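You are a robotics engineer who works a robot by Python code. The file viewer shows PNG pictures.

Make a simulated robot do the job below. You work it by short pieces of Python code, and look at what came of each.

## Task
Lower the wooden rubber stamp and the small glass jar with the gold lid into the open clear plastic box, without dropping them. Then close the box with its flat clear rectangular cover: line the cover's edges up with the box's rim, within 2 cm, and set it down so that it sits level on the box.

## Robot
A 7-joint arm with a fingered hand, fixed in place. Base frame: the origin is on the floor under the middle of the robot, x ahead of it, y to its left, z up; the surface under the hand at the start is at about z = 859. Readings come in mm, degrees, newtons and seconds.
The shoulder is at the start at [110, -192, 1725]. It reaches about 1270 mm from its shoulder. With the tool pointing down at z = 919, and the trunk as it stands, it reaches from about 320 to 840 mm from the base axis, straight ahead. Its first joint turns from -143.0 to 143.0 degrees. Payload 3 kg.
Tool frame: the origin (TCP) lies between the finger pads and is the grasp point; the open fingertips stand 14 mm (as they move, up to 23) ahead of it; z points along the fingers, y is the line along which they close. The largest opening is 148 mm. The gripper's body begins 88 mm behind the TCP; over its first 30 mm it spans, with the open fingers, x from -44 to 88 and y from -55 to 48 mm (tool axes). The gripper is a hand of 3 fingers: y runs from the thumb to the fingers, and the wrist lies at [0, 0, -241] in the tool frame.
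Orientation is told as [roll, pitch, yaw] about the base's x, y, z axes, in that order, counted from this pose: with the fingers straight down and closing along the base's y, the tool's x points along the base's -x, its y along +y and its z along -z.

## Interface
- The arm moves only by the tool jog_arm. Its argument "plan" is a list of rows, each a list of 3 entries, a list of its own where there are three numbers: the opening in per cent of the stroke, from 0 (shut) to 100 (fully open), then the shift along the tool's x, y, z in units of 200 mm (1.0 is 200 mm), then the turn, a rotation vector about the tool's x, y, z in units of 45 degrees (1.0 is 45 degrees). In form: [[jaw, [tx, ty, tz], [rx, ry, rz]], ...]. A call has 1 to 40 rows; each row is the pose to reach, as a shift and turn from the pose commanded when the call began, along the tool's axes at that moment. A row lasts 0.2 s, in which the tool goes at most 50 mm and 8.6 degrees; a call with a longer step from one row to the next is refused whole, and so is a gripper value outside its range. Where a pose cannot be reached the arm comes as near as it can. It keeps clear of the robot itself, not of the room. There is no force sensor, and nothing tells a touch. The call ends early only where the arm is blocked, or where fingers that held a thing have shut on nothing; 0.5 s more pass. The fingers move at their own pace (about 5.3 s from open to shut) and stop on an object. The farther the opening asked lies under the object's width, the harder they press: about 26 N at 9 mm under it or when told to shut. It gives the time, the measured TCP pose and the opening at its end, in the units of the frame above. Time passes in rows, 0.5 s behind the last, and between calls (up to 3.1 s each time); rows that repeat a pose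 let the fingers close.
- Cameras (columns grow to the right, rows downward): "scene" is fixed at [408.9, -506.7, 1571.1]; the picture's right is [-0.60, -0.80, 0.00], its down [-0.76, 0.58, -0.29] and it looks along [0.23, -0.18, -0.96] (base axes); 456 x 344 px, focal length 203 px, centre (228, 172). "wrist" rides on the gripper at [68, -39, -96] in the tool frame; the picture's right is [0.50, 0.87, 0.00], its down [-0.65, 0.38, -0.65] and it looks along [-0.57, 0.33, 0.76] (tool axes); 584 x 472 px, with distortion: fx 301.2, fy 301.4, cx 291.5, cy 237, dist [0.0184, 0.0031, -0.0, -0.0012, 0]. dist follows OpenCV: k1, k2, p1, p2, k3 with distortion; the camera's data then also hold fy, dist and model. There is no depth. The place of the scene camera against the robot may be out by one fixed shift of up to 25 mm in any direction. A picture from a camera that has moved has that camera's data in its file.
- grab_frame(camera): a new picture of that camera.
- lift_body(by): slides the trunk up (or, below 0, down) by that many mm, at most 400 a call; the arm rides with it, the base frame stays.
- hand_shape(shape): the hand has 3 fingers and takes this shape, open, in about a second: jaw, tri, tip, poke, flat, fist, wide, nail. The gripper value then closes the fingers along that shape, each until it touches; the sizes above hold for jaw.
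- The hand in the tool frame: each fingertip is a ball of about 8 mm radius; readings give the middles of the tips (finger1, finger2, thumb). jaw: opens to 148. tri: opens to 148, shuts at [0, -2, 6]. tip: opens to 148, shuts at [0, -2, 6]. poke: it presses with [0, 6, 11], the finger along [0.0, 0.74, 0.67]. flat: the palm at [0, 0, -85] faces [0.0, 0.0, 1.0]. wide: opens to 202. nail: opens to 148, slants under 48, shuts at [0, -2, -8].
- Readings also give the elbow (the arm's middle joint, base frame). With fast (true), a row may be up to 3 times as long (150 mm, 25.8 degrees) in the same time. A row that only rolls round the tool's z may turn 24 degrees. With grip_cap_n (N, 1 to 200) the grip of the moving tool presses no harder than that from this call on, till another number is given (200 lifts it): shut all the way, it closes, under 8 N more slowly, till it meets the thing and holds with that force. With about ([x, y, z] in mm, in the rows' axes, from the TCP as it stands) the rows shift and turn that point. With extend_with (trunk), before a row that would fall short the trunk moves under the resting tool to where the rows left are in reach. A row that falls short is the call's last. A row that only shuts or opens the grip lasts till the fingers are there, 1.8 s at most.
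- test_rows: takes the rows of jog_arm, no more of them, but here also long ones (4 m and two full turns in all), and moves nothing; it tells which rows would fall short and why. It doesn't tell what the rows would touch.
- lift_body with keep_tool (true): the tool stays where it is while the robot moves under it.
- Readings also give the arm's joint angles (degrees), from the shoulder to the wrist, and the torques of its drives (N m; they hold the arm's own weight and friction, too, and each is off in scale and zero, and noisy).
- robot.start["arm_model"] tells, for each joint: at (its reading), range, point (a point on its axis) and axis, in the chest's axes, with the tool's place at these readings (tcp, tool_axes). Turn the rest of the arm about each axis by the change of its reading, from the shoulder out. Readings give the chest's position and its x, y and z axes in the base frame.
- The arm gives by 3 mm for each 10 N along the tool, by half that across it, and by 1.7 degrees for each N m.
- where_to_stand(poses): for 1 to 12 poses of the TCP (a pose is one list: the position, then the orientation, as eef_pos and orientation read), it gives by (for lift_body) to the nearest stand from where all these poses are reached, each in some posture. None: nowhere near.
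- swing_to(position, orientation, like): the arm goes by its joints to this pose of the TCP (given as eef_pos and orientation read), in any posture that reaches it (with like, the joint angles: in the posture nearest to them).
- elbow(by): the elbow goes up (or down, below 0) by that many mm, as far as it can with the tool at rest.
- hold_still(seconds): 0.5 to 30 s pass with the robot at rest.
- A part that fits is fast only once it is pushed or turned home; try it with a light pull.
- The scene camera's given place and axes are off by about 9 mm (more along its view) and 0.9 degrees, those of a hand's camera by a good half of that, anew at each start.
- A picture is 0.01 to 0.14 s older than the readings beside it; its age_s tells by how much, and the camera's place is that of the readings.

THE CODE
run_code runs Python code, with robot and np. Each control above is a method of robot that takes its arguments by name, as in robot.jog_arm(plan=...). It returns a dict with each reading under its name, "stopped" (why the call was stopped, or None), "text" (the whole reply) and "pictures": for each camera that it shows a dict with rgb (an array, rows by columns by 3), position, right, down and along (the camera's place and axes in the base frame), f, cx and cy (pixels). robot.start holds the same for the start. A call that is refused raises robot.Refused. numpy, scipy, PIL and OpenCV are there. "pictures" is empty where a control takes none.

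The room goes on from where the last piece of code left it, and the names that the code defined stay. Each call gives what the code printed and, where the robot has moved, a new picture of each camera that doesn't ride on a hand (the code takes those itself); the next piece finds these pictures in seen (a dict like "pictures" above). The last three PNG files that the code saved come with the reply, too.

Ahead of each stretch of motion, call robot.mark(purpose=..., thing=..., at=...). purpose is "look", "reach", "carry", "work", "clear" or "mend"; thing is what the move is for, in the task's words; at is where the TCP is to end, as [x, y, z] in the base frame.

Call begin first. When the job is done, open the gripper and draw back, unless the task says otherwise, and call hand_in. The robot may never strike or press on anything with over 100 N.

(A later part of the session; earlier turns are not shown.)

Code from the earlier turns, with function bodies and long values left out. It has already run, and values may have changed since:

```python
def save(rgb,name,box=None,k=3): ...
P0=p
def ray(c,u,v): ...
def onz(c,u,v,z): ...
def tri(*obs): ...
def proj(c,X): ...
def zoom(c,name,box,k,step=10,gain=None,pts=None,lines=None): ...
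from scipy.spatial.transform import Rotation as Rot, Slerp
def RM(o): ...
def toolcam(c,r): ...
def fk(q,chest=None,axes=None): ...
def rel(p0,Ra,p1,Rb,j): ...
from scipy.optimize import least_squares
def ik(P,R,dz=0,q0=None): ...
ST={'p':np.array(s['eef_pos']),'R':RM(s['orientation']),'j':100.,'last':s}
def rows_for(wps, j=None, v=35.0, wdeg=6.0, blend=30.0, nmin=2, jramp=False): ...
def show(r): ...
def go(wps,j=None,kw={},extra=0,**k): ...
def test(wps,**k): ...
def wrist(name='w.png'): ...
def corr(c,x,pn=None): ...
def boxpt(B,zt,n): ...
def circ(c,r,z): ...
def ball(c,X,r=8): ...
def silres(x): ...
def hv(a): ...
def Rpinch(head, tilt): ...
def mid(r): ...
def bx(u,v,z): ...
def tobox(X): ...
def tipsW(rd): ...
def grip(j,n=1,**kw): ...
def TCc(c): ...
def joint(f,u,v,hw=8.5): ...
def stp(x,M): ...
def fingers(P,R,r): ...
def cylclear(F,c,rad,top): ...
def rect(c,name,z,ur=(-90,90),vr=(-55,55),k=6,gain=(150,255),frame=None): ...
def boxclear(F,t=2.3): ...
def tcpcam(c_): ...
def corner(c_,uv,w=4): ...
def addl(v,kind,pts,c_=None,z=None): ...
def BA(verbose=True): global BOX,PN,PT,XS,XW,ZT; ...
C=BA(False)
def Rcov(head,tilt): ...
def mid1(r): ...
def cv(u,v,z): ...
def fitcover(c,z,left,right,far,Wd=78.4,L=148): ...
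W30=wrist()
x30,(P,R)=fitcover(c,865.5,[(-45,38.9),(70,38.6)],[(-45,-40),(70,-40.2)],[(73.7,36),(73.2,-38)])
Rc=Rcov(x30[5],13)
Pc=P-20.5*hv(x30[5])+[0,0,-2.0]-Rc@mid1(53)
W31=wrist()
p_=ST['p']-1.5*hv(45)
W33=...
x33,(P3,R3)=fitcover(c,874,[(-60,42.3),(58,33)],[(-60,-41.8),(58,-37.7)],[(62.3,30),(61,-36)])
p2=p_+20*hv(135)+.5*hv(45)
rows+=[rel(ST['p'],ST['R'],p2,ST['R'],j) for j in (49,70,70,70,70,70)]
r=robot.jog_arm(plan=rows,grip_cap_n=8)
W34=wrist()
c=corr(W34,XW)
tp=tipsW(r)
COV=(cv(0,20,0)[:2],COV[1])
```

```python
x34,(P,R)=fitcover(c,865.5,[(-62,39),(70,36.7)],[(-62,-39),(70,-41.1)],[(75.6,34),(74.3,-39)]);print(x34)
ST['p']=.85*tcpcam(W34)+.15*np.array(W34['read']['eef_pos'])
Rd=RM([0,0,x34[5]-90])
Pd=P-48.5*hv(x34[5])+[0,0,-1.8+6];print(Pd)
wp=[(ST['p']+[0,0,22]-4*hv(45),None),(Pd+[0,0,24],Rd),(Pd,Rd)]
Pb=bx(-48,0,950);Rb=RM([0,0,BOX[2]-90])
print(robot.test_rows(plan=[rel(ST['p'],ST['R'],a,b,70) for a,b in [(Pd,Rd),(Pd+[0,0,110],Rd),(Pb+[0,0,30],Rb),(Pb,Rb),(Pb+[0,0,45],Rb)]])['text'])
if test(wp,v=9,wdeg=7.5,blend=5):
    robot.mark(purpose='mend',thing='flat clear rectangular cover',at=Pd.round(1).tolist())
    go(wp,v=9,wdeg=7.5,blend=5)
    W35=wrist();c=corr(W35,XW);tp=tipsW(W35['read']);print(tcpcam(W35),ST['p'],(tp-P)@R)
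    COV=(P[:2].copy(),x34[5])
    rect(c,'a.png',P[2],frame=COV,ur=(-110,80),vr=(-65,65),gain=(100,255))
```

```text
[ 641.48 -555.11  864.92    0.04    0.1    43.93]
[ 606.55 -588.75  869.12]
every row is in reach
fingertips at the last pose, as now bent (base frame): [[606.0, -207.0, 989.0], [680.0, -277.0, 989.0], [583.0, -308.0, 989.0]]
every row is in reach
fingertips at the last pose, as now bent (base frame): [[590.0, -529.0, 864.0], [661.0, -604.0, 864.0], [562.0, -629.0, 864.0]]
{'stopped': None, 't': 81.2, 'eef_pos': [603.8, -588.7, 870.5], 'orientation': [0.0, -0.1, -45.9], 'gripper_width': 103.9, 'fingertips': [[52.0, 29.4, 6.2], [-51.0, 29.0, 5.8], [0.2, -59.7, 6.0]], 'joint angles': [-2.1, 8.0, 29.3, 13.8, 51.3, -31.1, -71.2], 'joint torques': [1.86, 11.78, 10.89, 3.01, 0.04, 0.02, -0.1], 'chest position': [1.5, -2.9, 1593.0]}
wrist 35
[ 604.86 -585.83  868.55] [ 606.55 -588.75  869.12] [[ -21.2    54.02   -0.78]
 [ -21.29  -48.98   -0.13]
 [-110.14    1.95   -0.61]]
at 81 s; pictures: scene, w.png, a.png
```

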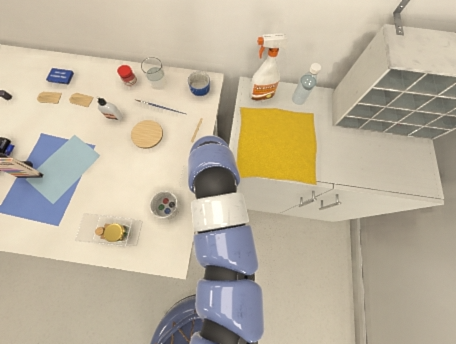

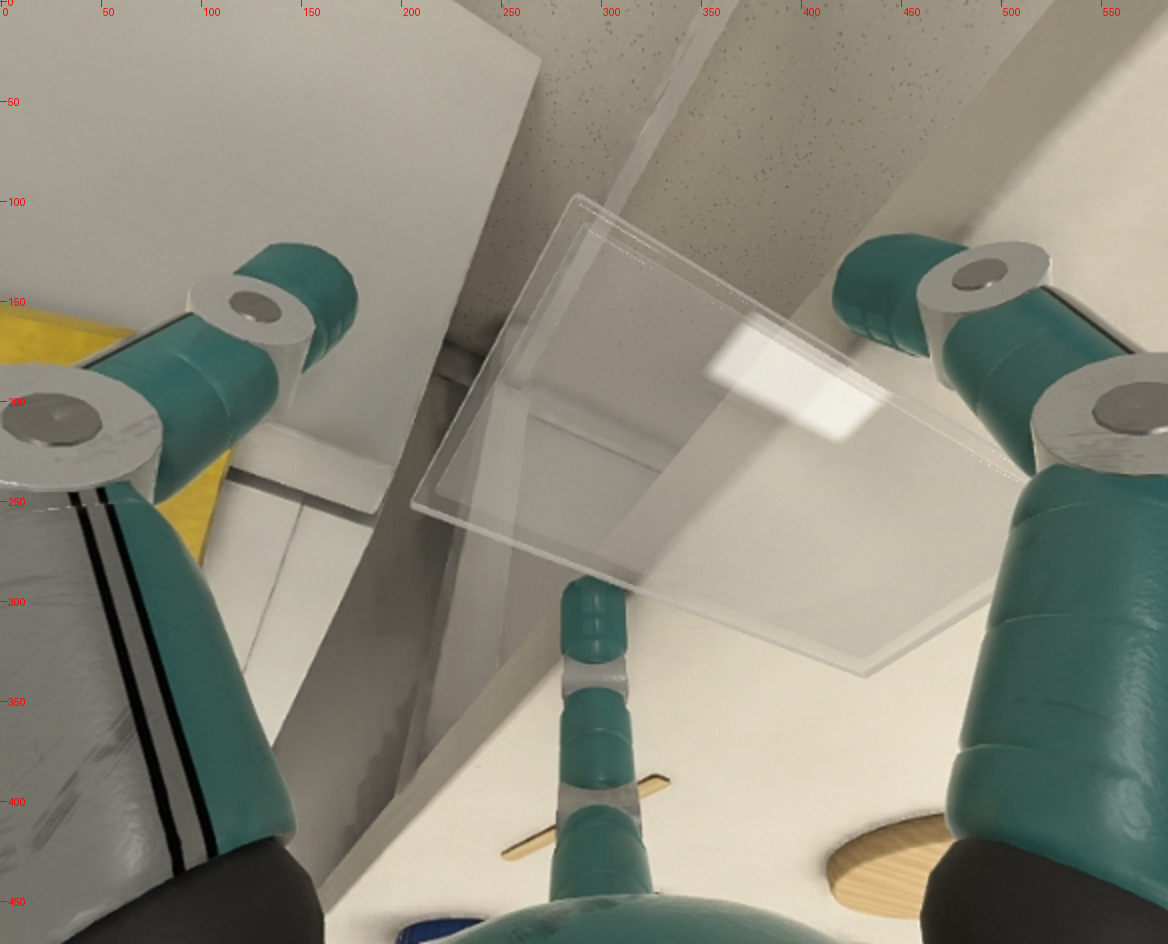

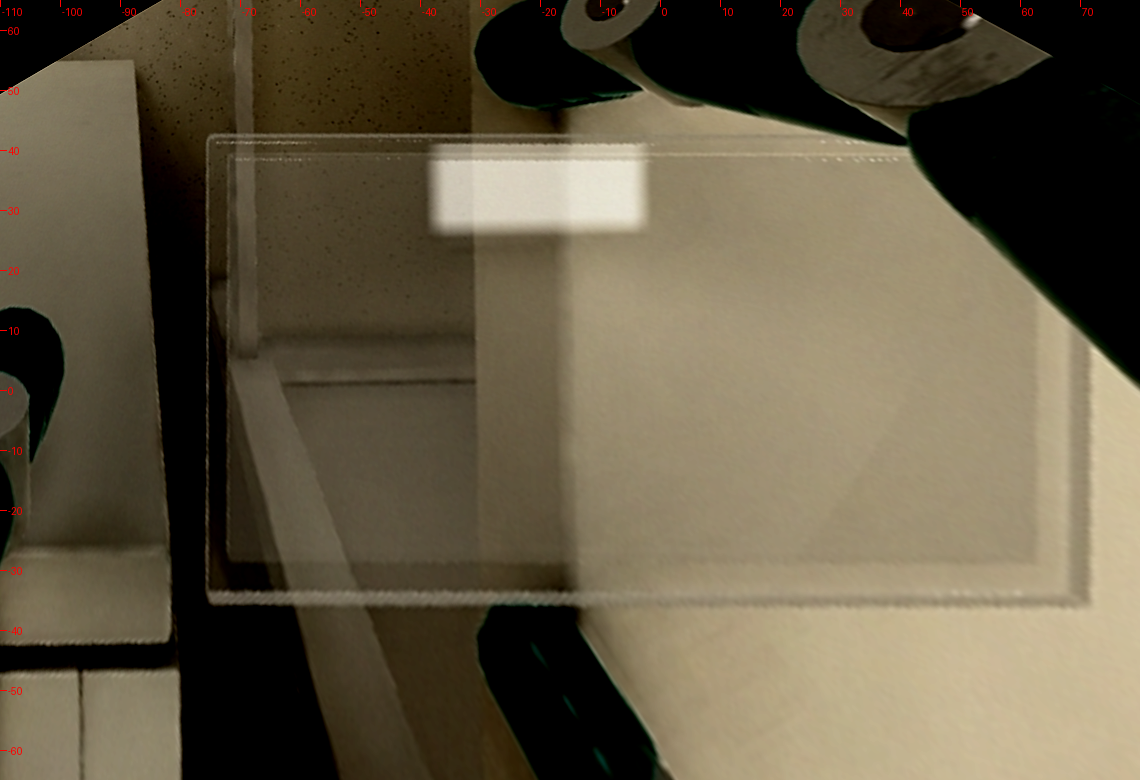

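```python
grip(26,n=5,grip_cap_n=10)
W36=wrist();c=corr(W36,XW);tp=tipsW(W36['read']);print(tcpcam(W36),ST['p'],(tp-P)@R)
rect(c,'a.png',P[2],frame=COV,ur=(-110,80),vr=(-65,65),gain=(70,255))
```

```text
{'stopped': None, 't': 83.4, 'eef_pos': [604.5, -586.0, 869.5], 'orientation': [-0.1, -0.1, -46.1], 'gripper_width': 70.0, 'fingertips': [[46.5, 23.7, 6.3], [-45.5, 23.2, 6.3], [-0.4, -32.4, 5.2]], 'joint angles': [-2.1, 7.9, 29.3, 13.8, 51.3, -31.1, -71.0], 'joint torques': [1.71, 12.93, 11.75, 2.71, -0.09, 0.03, -0.02], 'chest position': [1.5, -3.0, 1593.0]}
wrist 36
[ 603.86 -586.6   868.69] [ 606.55 -588.75  869.12] [[-24.35  49.88  -1.92]
 [-24.9  -42.12  -1.69]
 [-80.47   3.01  -0.7 ]]
at 83 s; pictures: scene, w.png, a.png
```

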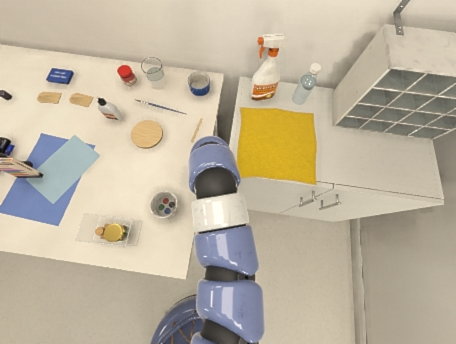

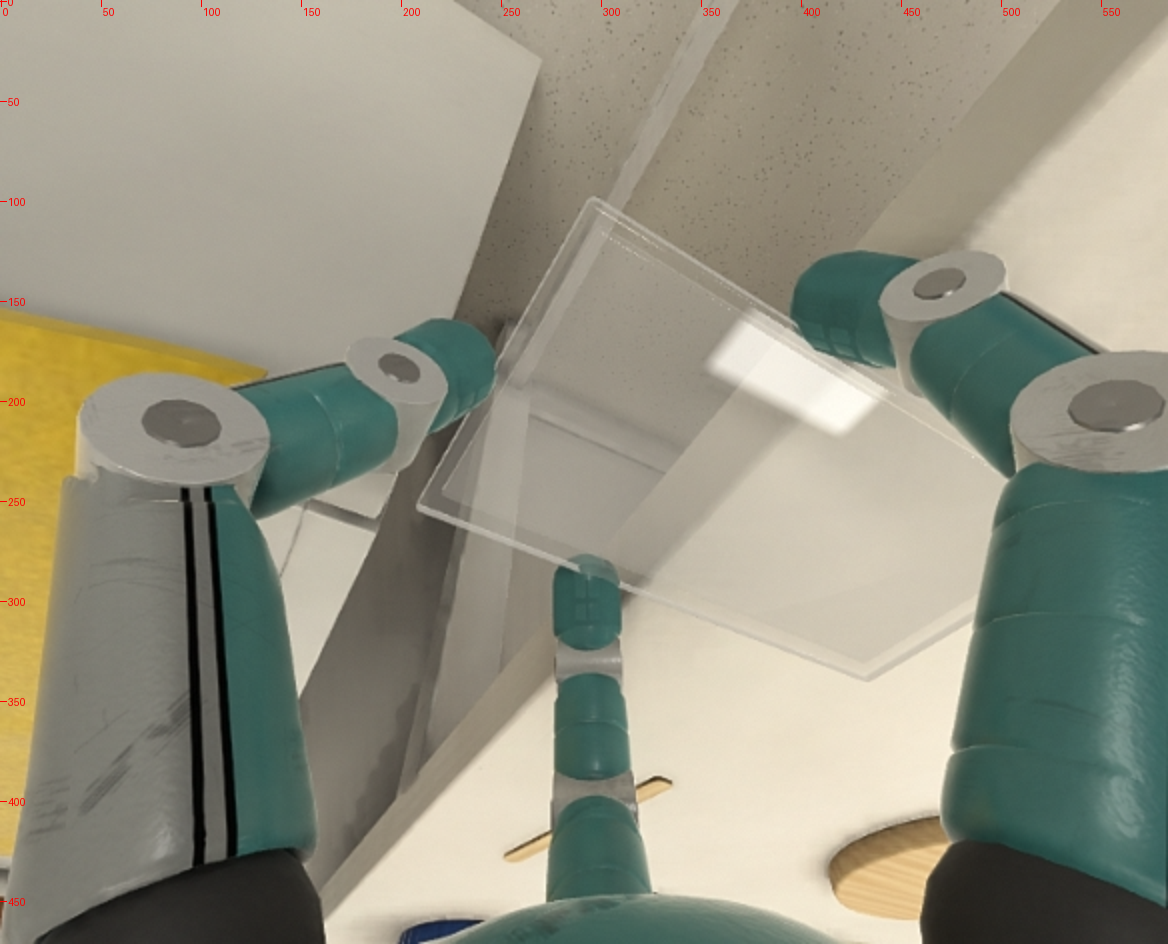

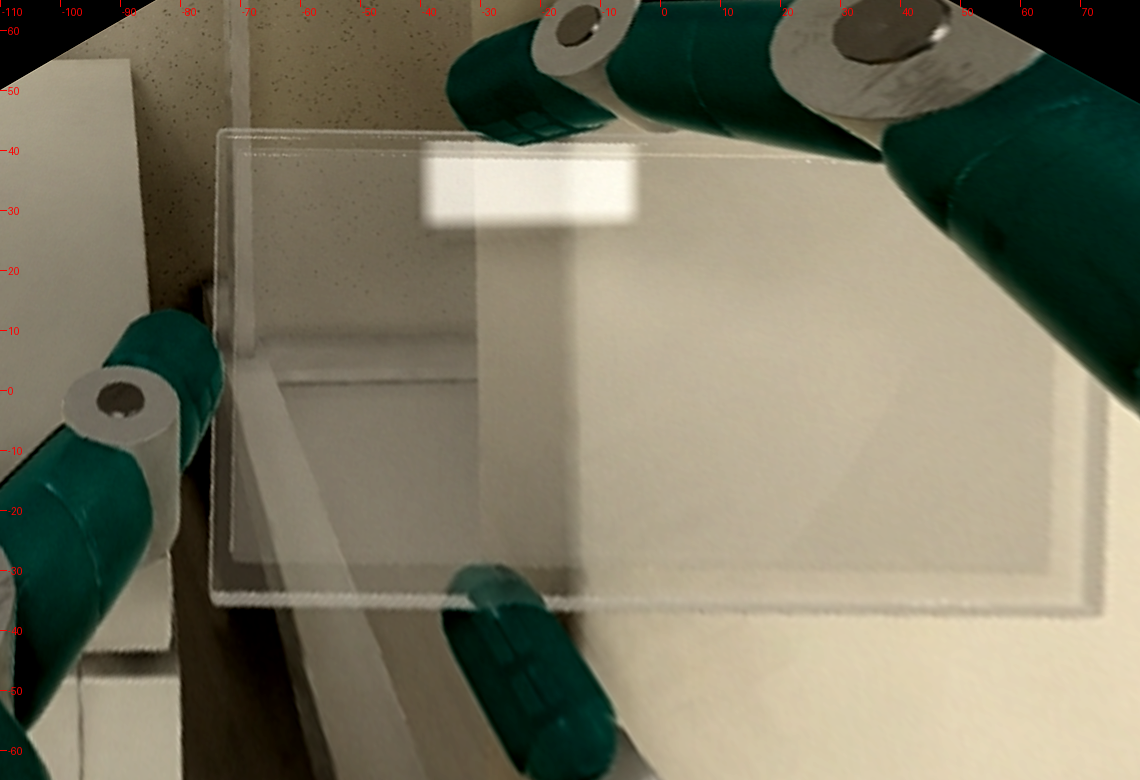

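```python
ST['p']=.7*tcpcam(W36)+.3*np.array(W36['read']['eef_pos']);p_=ST['p'].copy()
robot.mark(purpose='carry',thing='flat clear rectangular cover',at=bx(-48,0,950).round(1).tolist())
rows=[rel(ST['p'],ST['R'],p_+d*hv(45)+[0,0,z],ST['R'],26) for d,z in ((0,1.5),(0,5),(1,10),(6,14),(14,17),(20,18))]
r=robot.jog_arm(plan=rows);ST.update(p=p_+20*hv(45)+[0,0,18],last=r);show(r)
W37=wrist();c=corr(W37,XW);tp=tipsW(r);print(tcpcam(W37),ST['p'])
c36=corr(W36,XW);cc=dict(c36);cc['rgb']=W37['rgb']
rect(cc,'a.png',P[2],frame=COV,ur=(-110,80),vr=(-65,65),gain=(70,255))
```

```text
{'stopped': None, 't': 85.0, 'eef_pos': [616.4, -573.5, 889.1], 'orientation': [-0.2, -0.1, -46.1], 'gripper_width': 70.2, 'fingertips': [[46.3, 24.9, 5.6], [-44.9, 23.3, 5.9], [0.4, -31.0, 4.0]], 'joint angles': [-2.0, 8.0, 29.6, 14.9, 51.9, -32.1, -67.8], 'joint torques': [2.05, 12.64, 11.58, 3.12, -0.07, 0.08, -0.14], 'chest position': [1.6, -3.0, 1593.0]}
wrist 37
[ 616.04 -572.32  888.62] [ 618.2  -572.28  886.93]
at 85 s; pictures: scene, w.png, a.png
```

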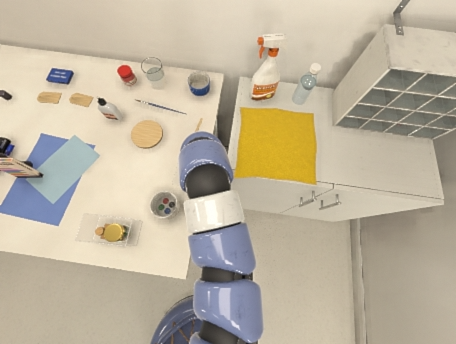

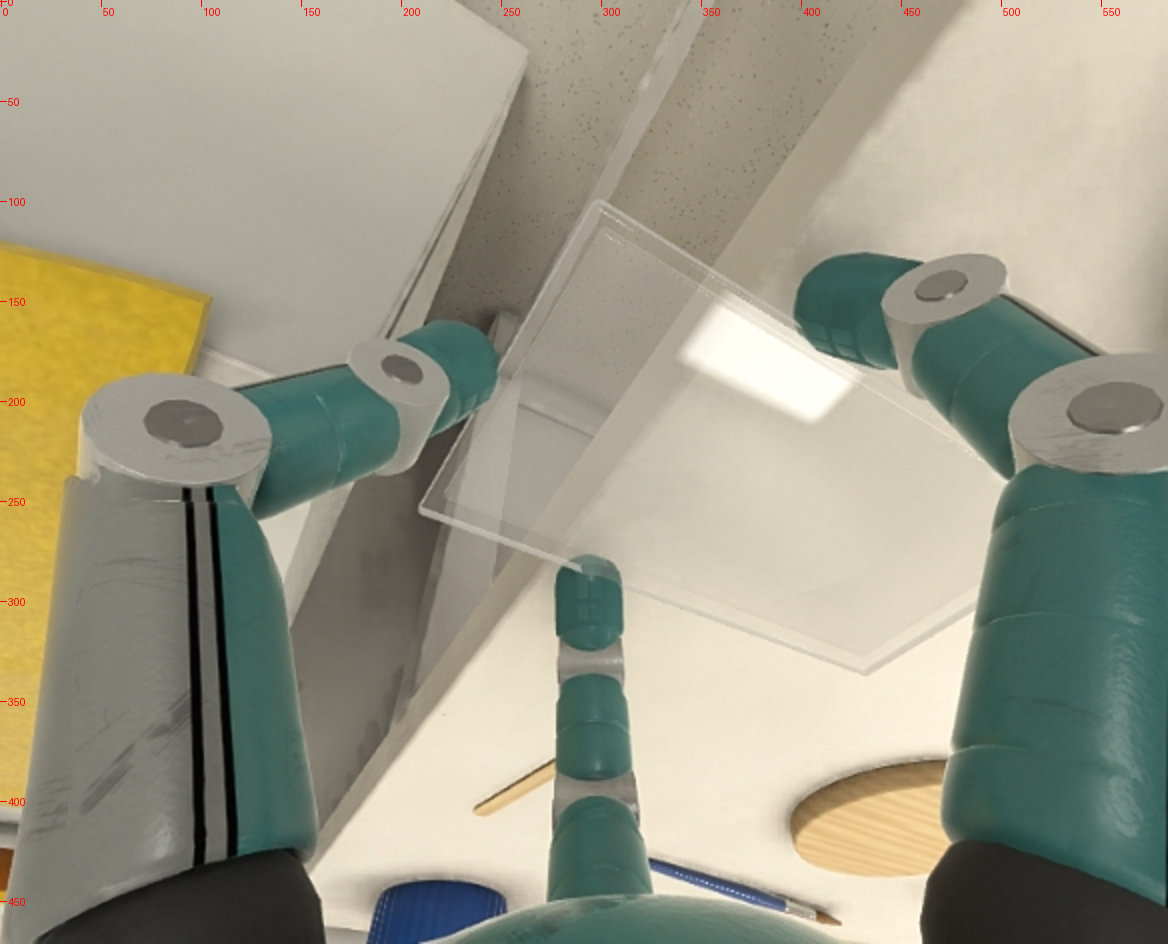

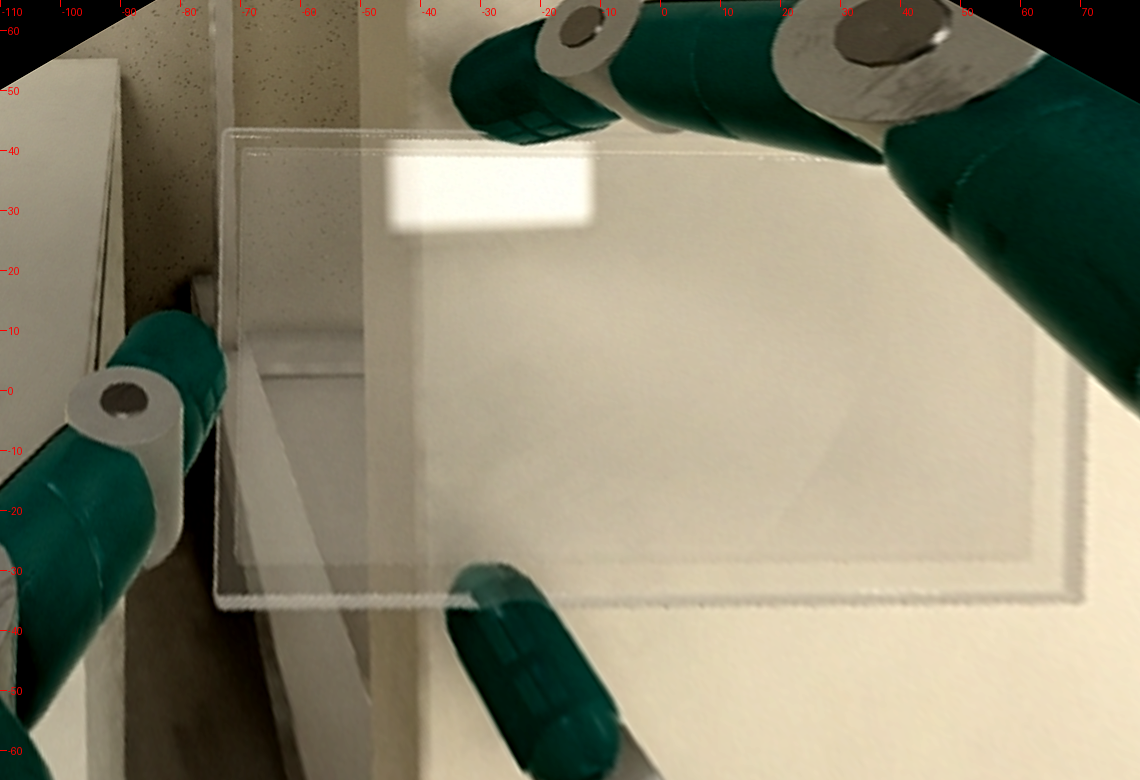

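```python
x37,(P7,R7)=fitcover(cc,P[2],[(-70,43.9),(0,43)],[(-70,-36.7),(68,-35.6)],[(71,0),(70.3,-33)],L=147.5);print(x37)
R36=RM(W36['read']['orientation']);Tp=R36.T@(P7-tcpcam(W36));TR=R36.T@R7;print(Tp)
Rb=Rot.from_euler('z',BOX[2],degrees=True).as_matrix()@TR.T
Pb=bx(0,0,ZT+BOX[5]+2.5)-Rb@Tp;print(Pb,tobox(Pb))
ST['p']=.5*ST['p']+.25*(tcpcam(W37)+np.array(W37['read']['eef_pos']))
wp=[(ST['p']+[12,25,85],None),(Pb+[0,-60,32],Rb),(Pb+[0,0,28],Rb),(Pb+[0,0,14],Rb)]
if test(wp,v=20,blend=20):
    go(wp,v=20,blend=20)
    W38=wrist();c=corr(W38,XW);print(tobox(tcpcam(W38)),tobox(ST['p']))
    rect(c,'a.png',942,ur=(-100,90),vr=(-60,60),gain=(130,255))
    cc['rgb']=W38['rgb'];rect(cc,'b.png',P[2],frame=COV,ur=(-110,80),vr=(-65,65),gain=(130,255))
```

```text
[ 637.74 -553.06  866.      0.08    1.49   42.85]
[ 0.69 47.67  2.6 ]
[ 626.76 -266.17  946.46] [[-47.7   -1.55 946.46]]
every row is in reach
fingertips at the last pose, as now bent (base frame): [[611.0, -217.0, 954.0], [678.0, -279.0, 955.0], [608.0, -290.0, 955.0]]
{'stopped': None, 't': 90.0, 'eef_pos': [627.0, -267.3, 960.3], 'orientation': [1.2, 0.1, -41.5], 'gripper_width': 70.2, 'fingertips': [[46.3, 24.9, 5.6], [-44.9, 23.3, 5.9], [0.4, -31.0, 4.0]], 'joint angles': [-7.6, 4.3, 31.1, 27.2, 67.9, -36.6, -22.7], 'joint torques': [1.24, 13.07, 6.73, 2.01, -0.1, 0.16, -0.11], 'chest position': [2.2, -2.7, 1590.4]}
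wrist 38
[[-48.07  -1.98 959.96]] [[-47.7   -1.55 960.46]]
at 90 s; pictures: scene, w.png, a.png, b.png
```

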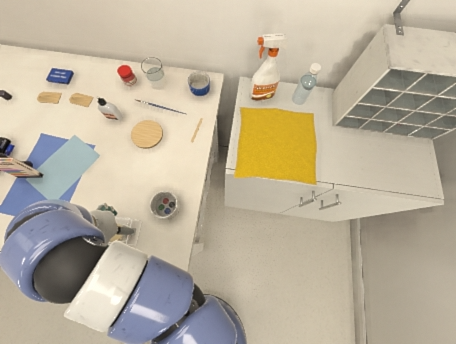

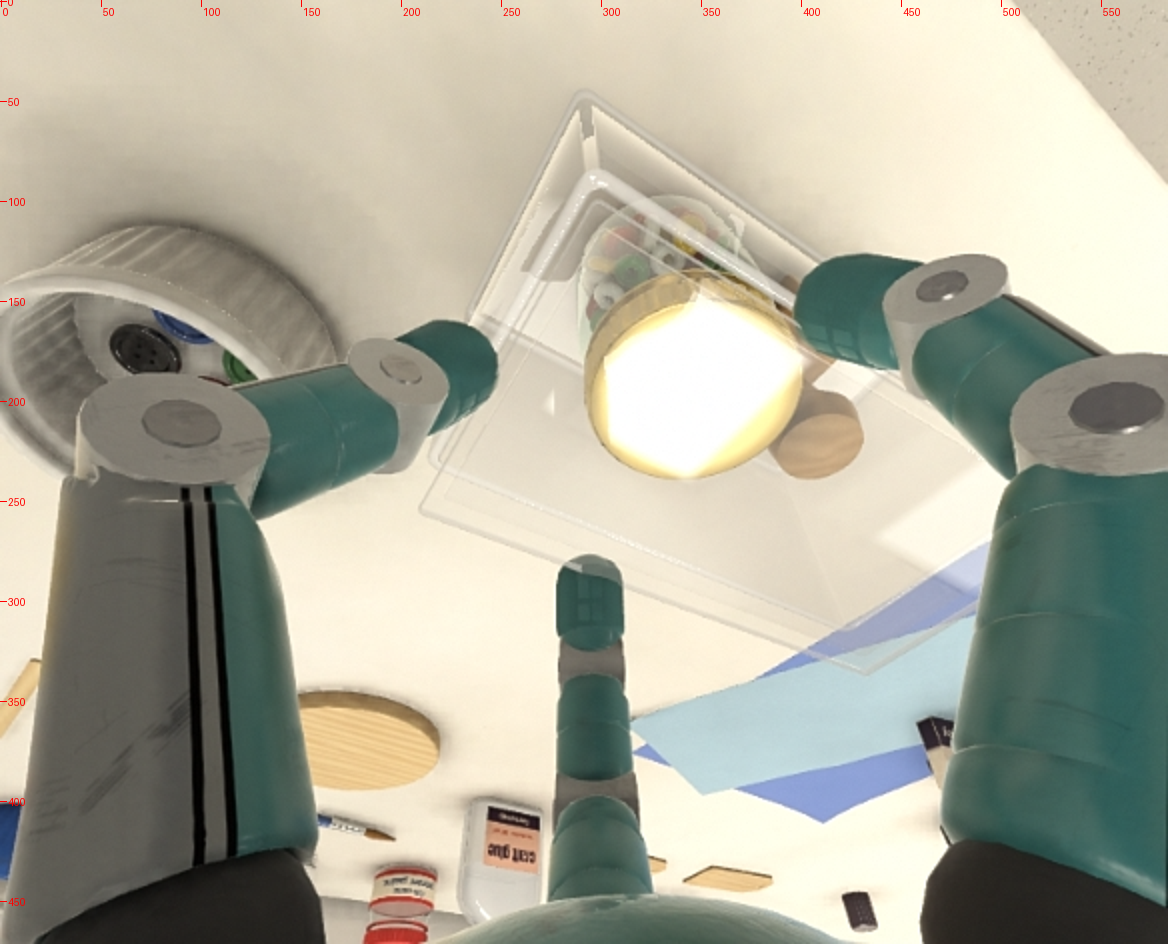

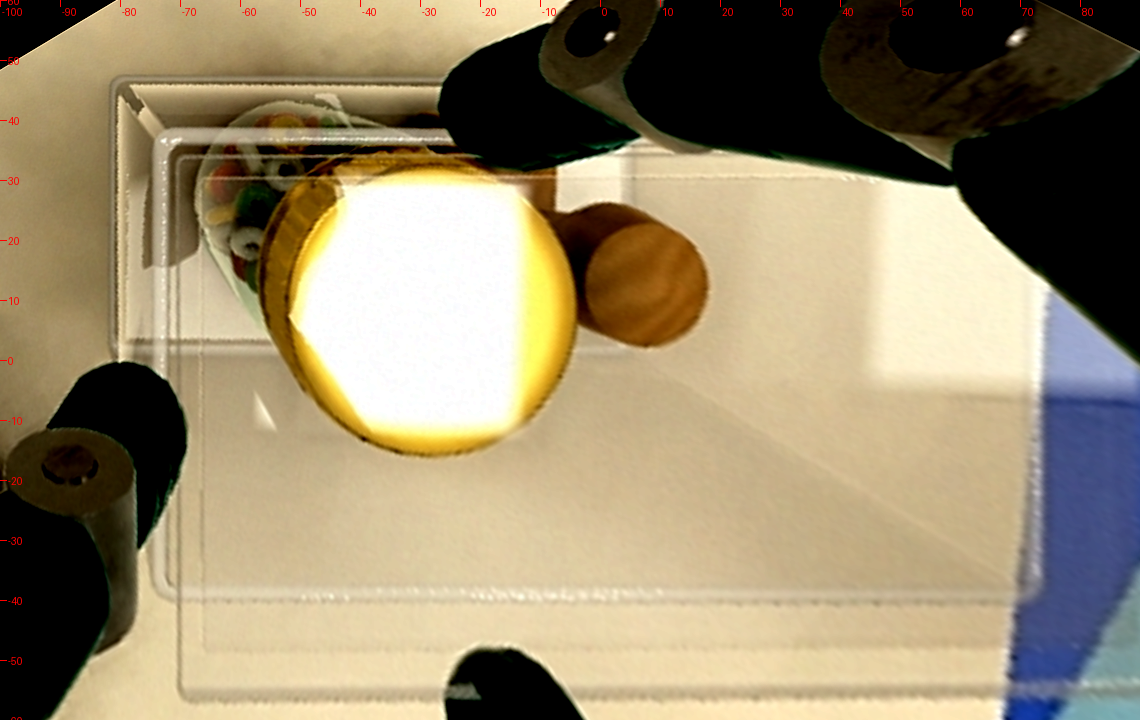

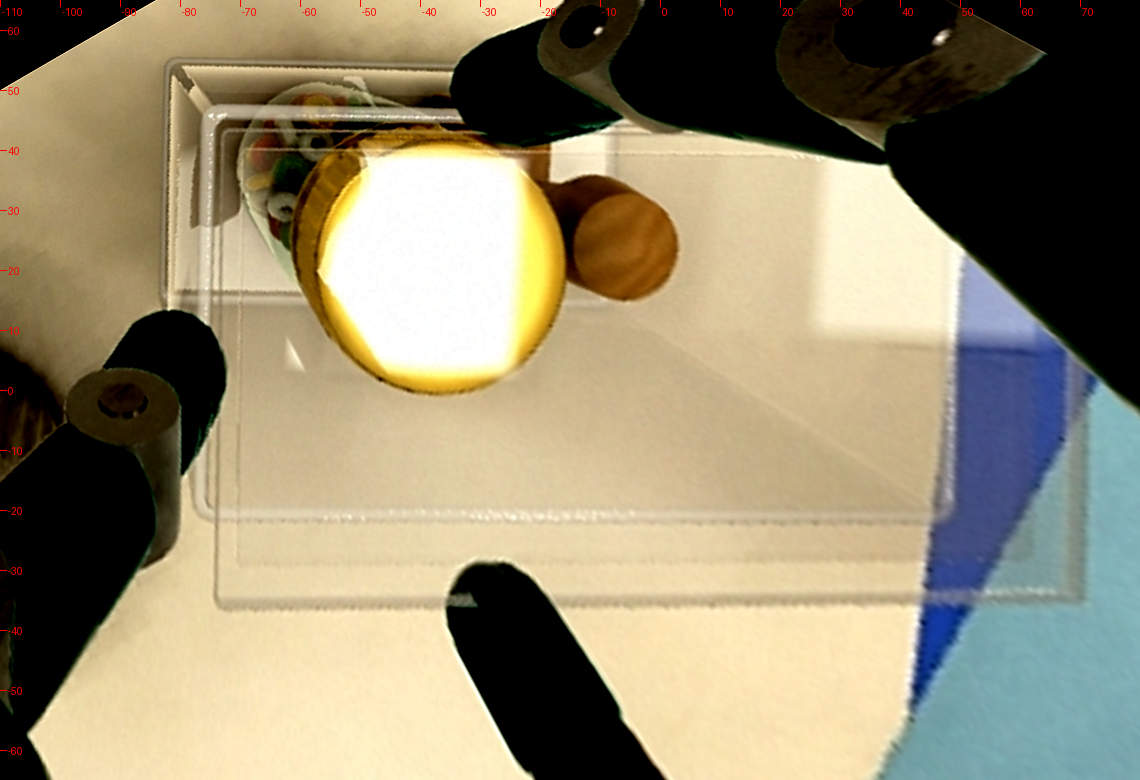

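```python
def fitrect(c,z,pts,L=148,Wd=78.4):
    obs=[(k,proj(c,bx(u,v,z))[0]) for k,ps in pts.items() for u,v in ps]
    def f(x):
        P=bx(*x[:3]);R=Rot.from_euler('xyz',x[3:]+[0,0,BOX[2]],degrees=True).as_matrix();r=[]
        for k,uv in obs:
            o,d=ray(c,*uv);o=R.T@(o-P);d=R.T@d;X=o-d*o[2]/d[2]
            r.append({'l':X[1]-Wd/2,'r':X[1]+Wd/2,'f':X[0]-L/2,'n':X[0]+L/2}[k])
        return np.r_[r,x[3]*.1]
    return least_squares(f,np.array([0,0,z,0,0,0.])).x
xb=fitrect(c,942,dict(l=[(-68,39),(-30,39)],r=[(-68,-40.2),(65,-40.8)],n=[(-74.6,30),(-74.7,-35)],f=[(73.9,0),(73.7,-33)]))
far=[tuple(tobox(onz(c,*proj(cc,cv(u,v,P[2]))[0],942))[0,:2]) for u,v in ((71.2,0),(70.6,-33))]
xc=fitrect(c,942,dict(l=[(-68,34.6),(8,34.9)],r=[(-66,-57),(85,-56.3)],n=[(-70.9,30),(-70.5,-52)],f=far))
print(xb,xc)
d=bx(xb[0]-xc[0],xb[1]-xc[1],0)-bx(0,0,0);dz=xb[2]+2.5-xc[2]-0.8;print(d,dz)
Rn=Rot.from_euler('z',.7*(xb[5]-xc[5]),degrees=True).as_matrix()@ST['R']
Pn=ST['p']+d+ST['R']@Tp-Rn@Tp
go([(Pn+[0,0,-5],Rn),(Pn+[0,0,dz],Rn)],v=3,blend=1)
W39=wrist();c=corr(W39,XW);print(tobox(tcpcam(W39)),tobox(ST['p']))
rect(c,'a.png',943,ur=(-100,90),vr=(-60,60),gain=(130,255))
```

```text
[ -0.82  -0.45 942.73  -0.25   0.22  -0.41] [  0.17  -0.97 957.93  -0.22   0.38  -0.05]
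[-1.06 -0.37  0.  ] -13.506725690395957
{'stopped': None, 't': 92.0, 'eef_pos': [626.7, -267.8, 948.9], 'orientation': [1.5, -0.1, -41.7], 'gripper_width': 70.0, 'fingertips': [[46.4, 24.8, 5.9], [-43.6, 24.0, 6.3], [-0.5, -31.8, 4.9]], 'joint angles': [-8.5, 4.0, 31.0, 26.9, 66.8, -36.0, -23.3], 'joint torques': [1.8, 9.15, 6.43, -4.47, -0.84, 0.85, -0.17], 'chest position': [0.8, -3.1, 1589.7]}
wrist 39
[[-47.33  -1.47 949.01]] [[-48.69  -0.82 946.95]]
at 92 s; pictures: scene, w.png, a.png
```

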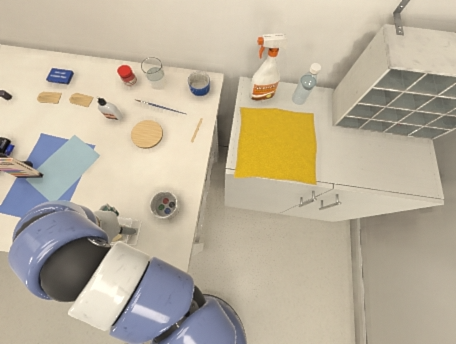

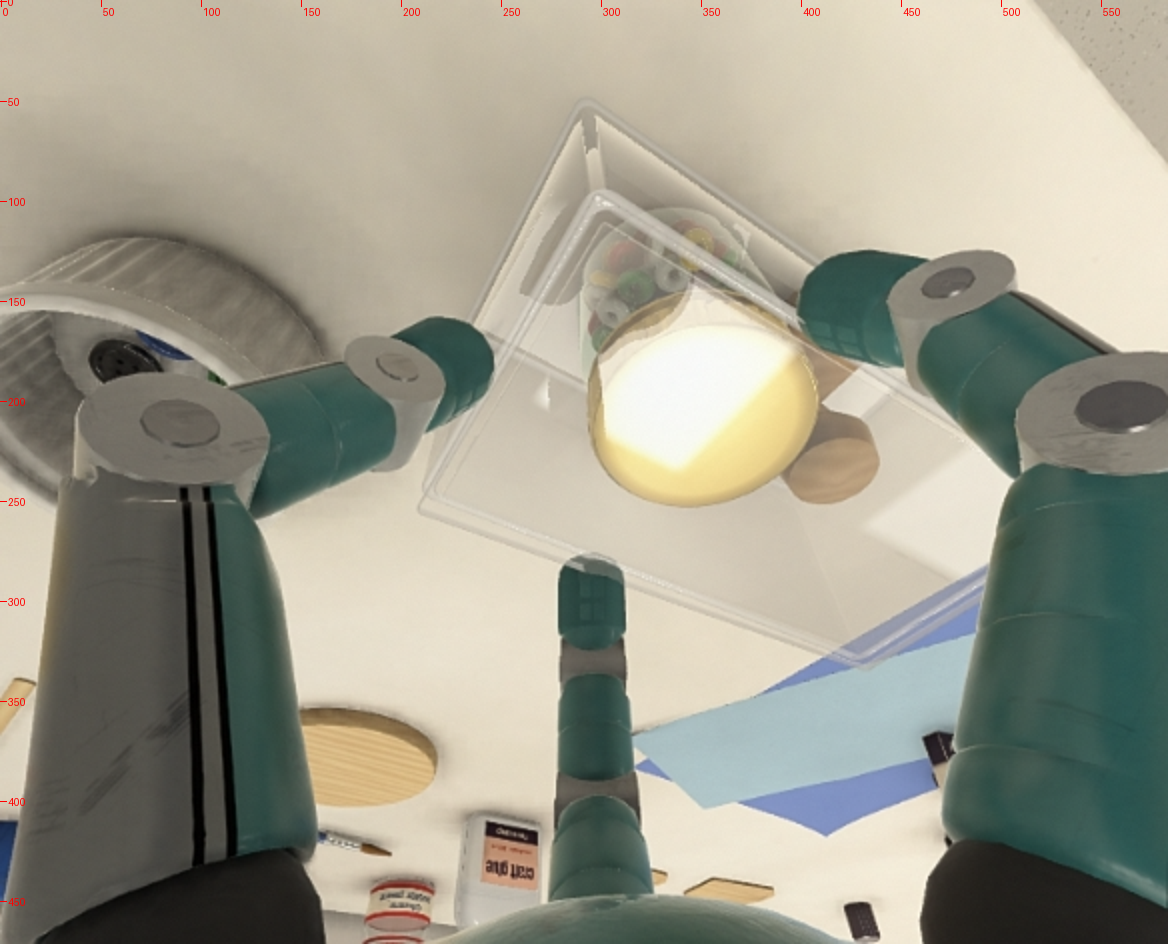

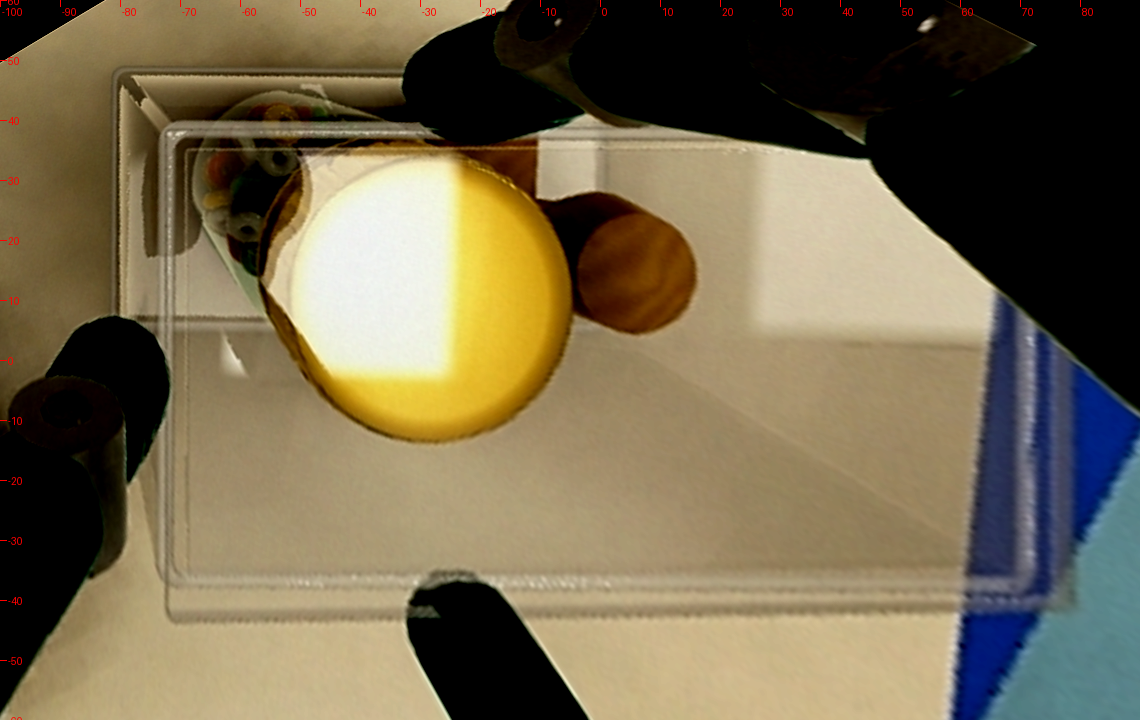

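```python
robot.mark(purpose='clear',thing='flat clear rectangular cover',at=(ST['p']+[-40,-60,100]).round(1).tolist())
grip(76,n=3)
W40=wrist();c=corr(W40,XW);print(tobox(tcpcam(W40)),tobox(ST['p']))
rect(c,'a.png',943,ur=(-100,90),vr=(-60,60),gain=(130,255))
```

```text
{'stopped': None, 't': 93.5, 'eef_pos': [627.3, -267.8, 946.3], 'orientation': [1.4, -0.4, -42.0], 'gripper_width': 114.4, 'fingertips': [[56.2, 31.5, 5.7], [-56.0, 32.0, 6.2], [-0.6, -63.3, 6.2]], 'joint angles': [-8.7, 3.9, 31.1, 26.9, 66.5, -35.9, -23.0], 'joint torques': [1.56, 11.42, 6.64, 0.78, -0.06, 0.0, -0.08], 'chest position': [2.0, -2.2, 1590.2]}
wrist 40
[[-48.79  -3.08 946.08]] [[-48.69  -0.82 946.95]]
at 94 s; pictures: scene, w.png, a.png
```

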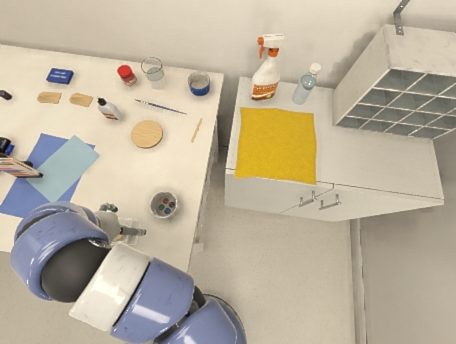

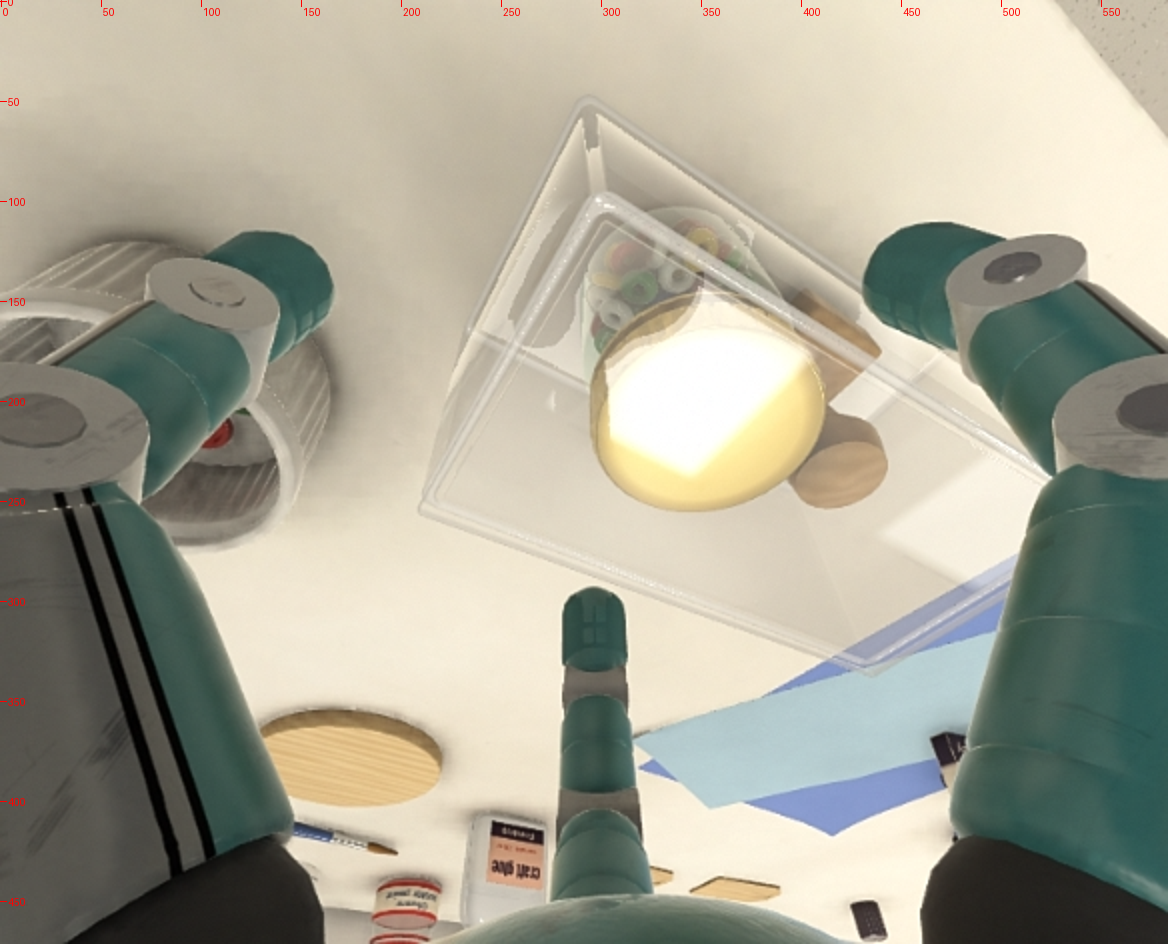

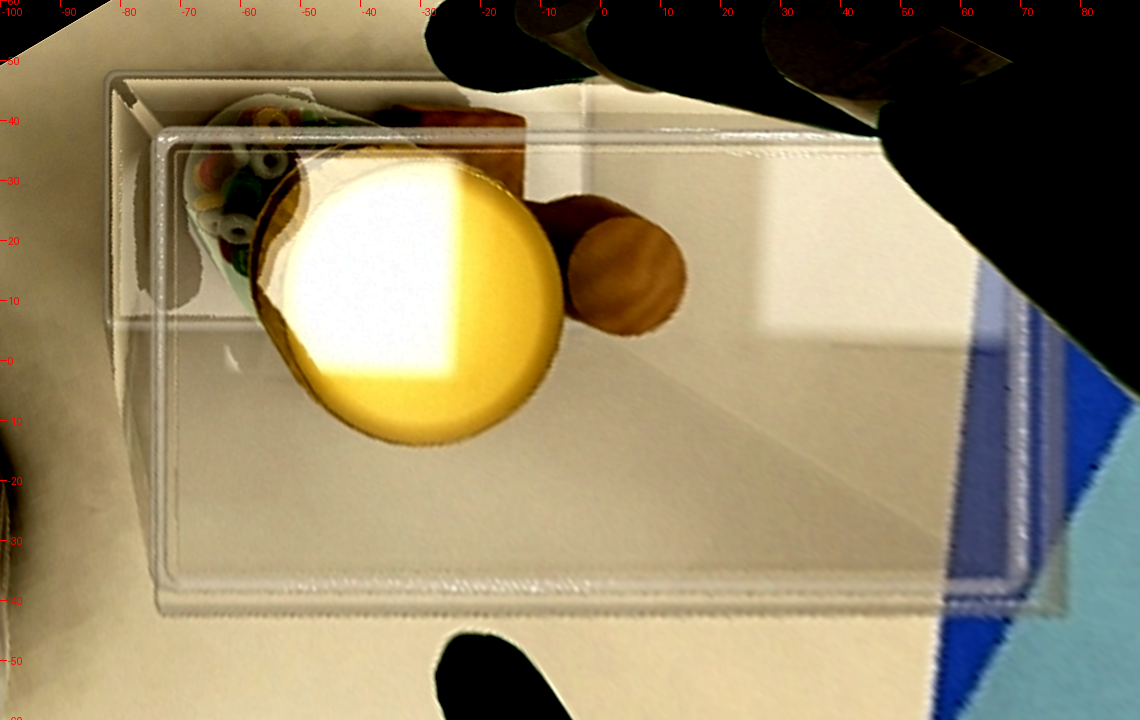

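```python
print(fitrect(c,943,dict(l=[(-68,39.2),(20,38.9)],r=[(-68,-38.6),(65,-39.3)],n=[(-74.9,30),(-74.9,-35)],f=[(71.6,0),(71.6,-33)])))
print(fitrect(c,943,dict(l=[(-68,38.6),(20,38.3)],r=[(-68,-42.7),(70,-42.8)],n=[(-74.4,30),(-74.3,-40)],f=[(78,0),(78.2,-38)])))
robot.mark(purpose='clear',thing='flat clear rectangular cover',at=(ST['p']+[0,0,125]).round(1).tolist())
go([(ST['p']+[0,0,45],None)],j=100,v=14)
r=robot.lift_body(by=80);ST.update(p=ST['p']+[0,0,80],last=r);show(r)
W41=wrist();c=corr(W41,XW)
rect(c,'a.png',944,ur=(-100,90),vr=(-60,60),gain=(130,255))
sc=robot.grab_frame(camera='scene')['pictures']['scene']
save(np.vstack([P0['rgb'][20:240,:340],sc['rgb'][20:240,:340]]),'b.png',k=3)
```

```text
[ -0.72  -0.57 941.94  -0.3   -0.01  -0.25]
[ -0.94  -0.2  946.01  -0.32   0.11  -0.15]
{'stopped': None, 't': 95.1, 'eef_pos': [627.2, -265.9, 991.3], 'orientation': [1.4, -0.4, -42.0], 'gripper_width': 146.9, 'fingertips': [[71.0, 41.2, 5.9], [-70.8, 41.4, 6.1], [-0.1, -82.2, 5.9]], 'joint angles': [-4.0, 5.2, 30.5, 28.5, 69.3, -38.2, -20.7], 'joint torques': [1.04, 11.35, 5.42, 1.34, -0.07, 0.03, -0.07], 'chest position': [2.0, -2.2, 1590.2]}
{'stopped': None, 't': 96.6, 'eef_pos': [627.5, -266.6, 1070.0], 'orientation': [1.4, -0.4, -42.0], 'gripper_width': 146.9, 'fingertips': [[71.0, 41.2, 5.9], [-70.8, 41.4, 6.1], [-0.1, -82.2, 5.9]], 'joint angles': [-4.6, 5.2, 31.2, 28.4, 70.4, -37.9, -20.5], 'joint torques': [1.84, 12.03, 5.95, 0.24, 0.02, 0.03, -0.04], 'chest position': [1.4, -2.5, 1668.4]}
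wrist 41
at 97 s; pictures: scene, w.png, a.png, b.png
```

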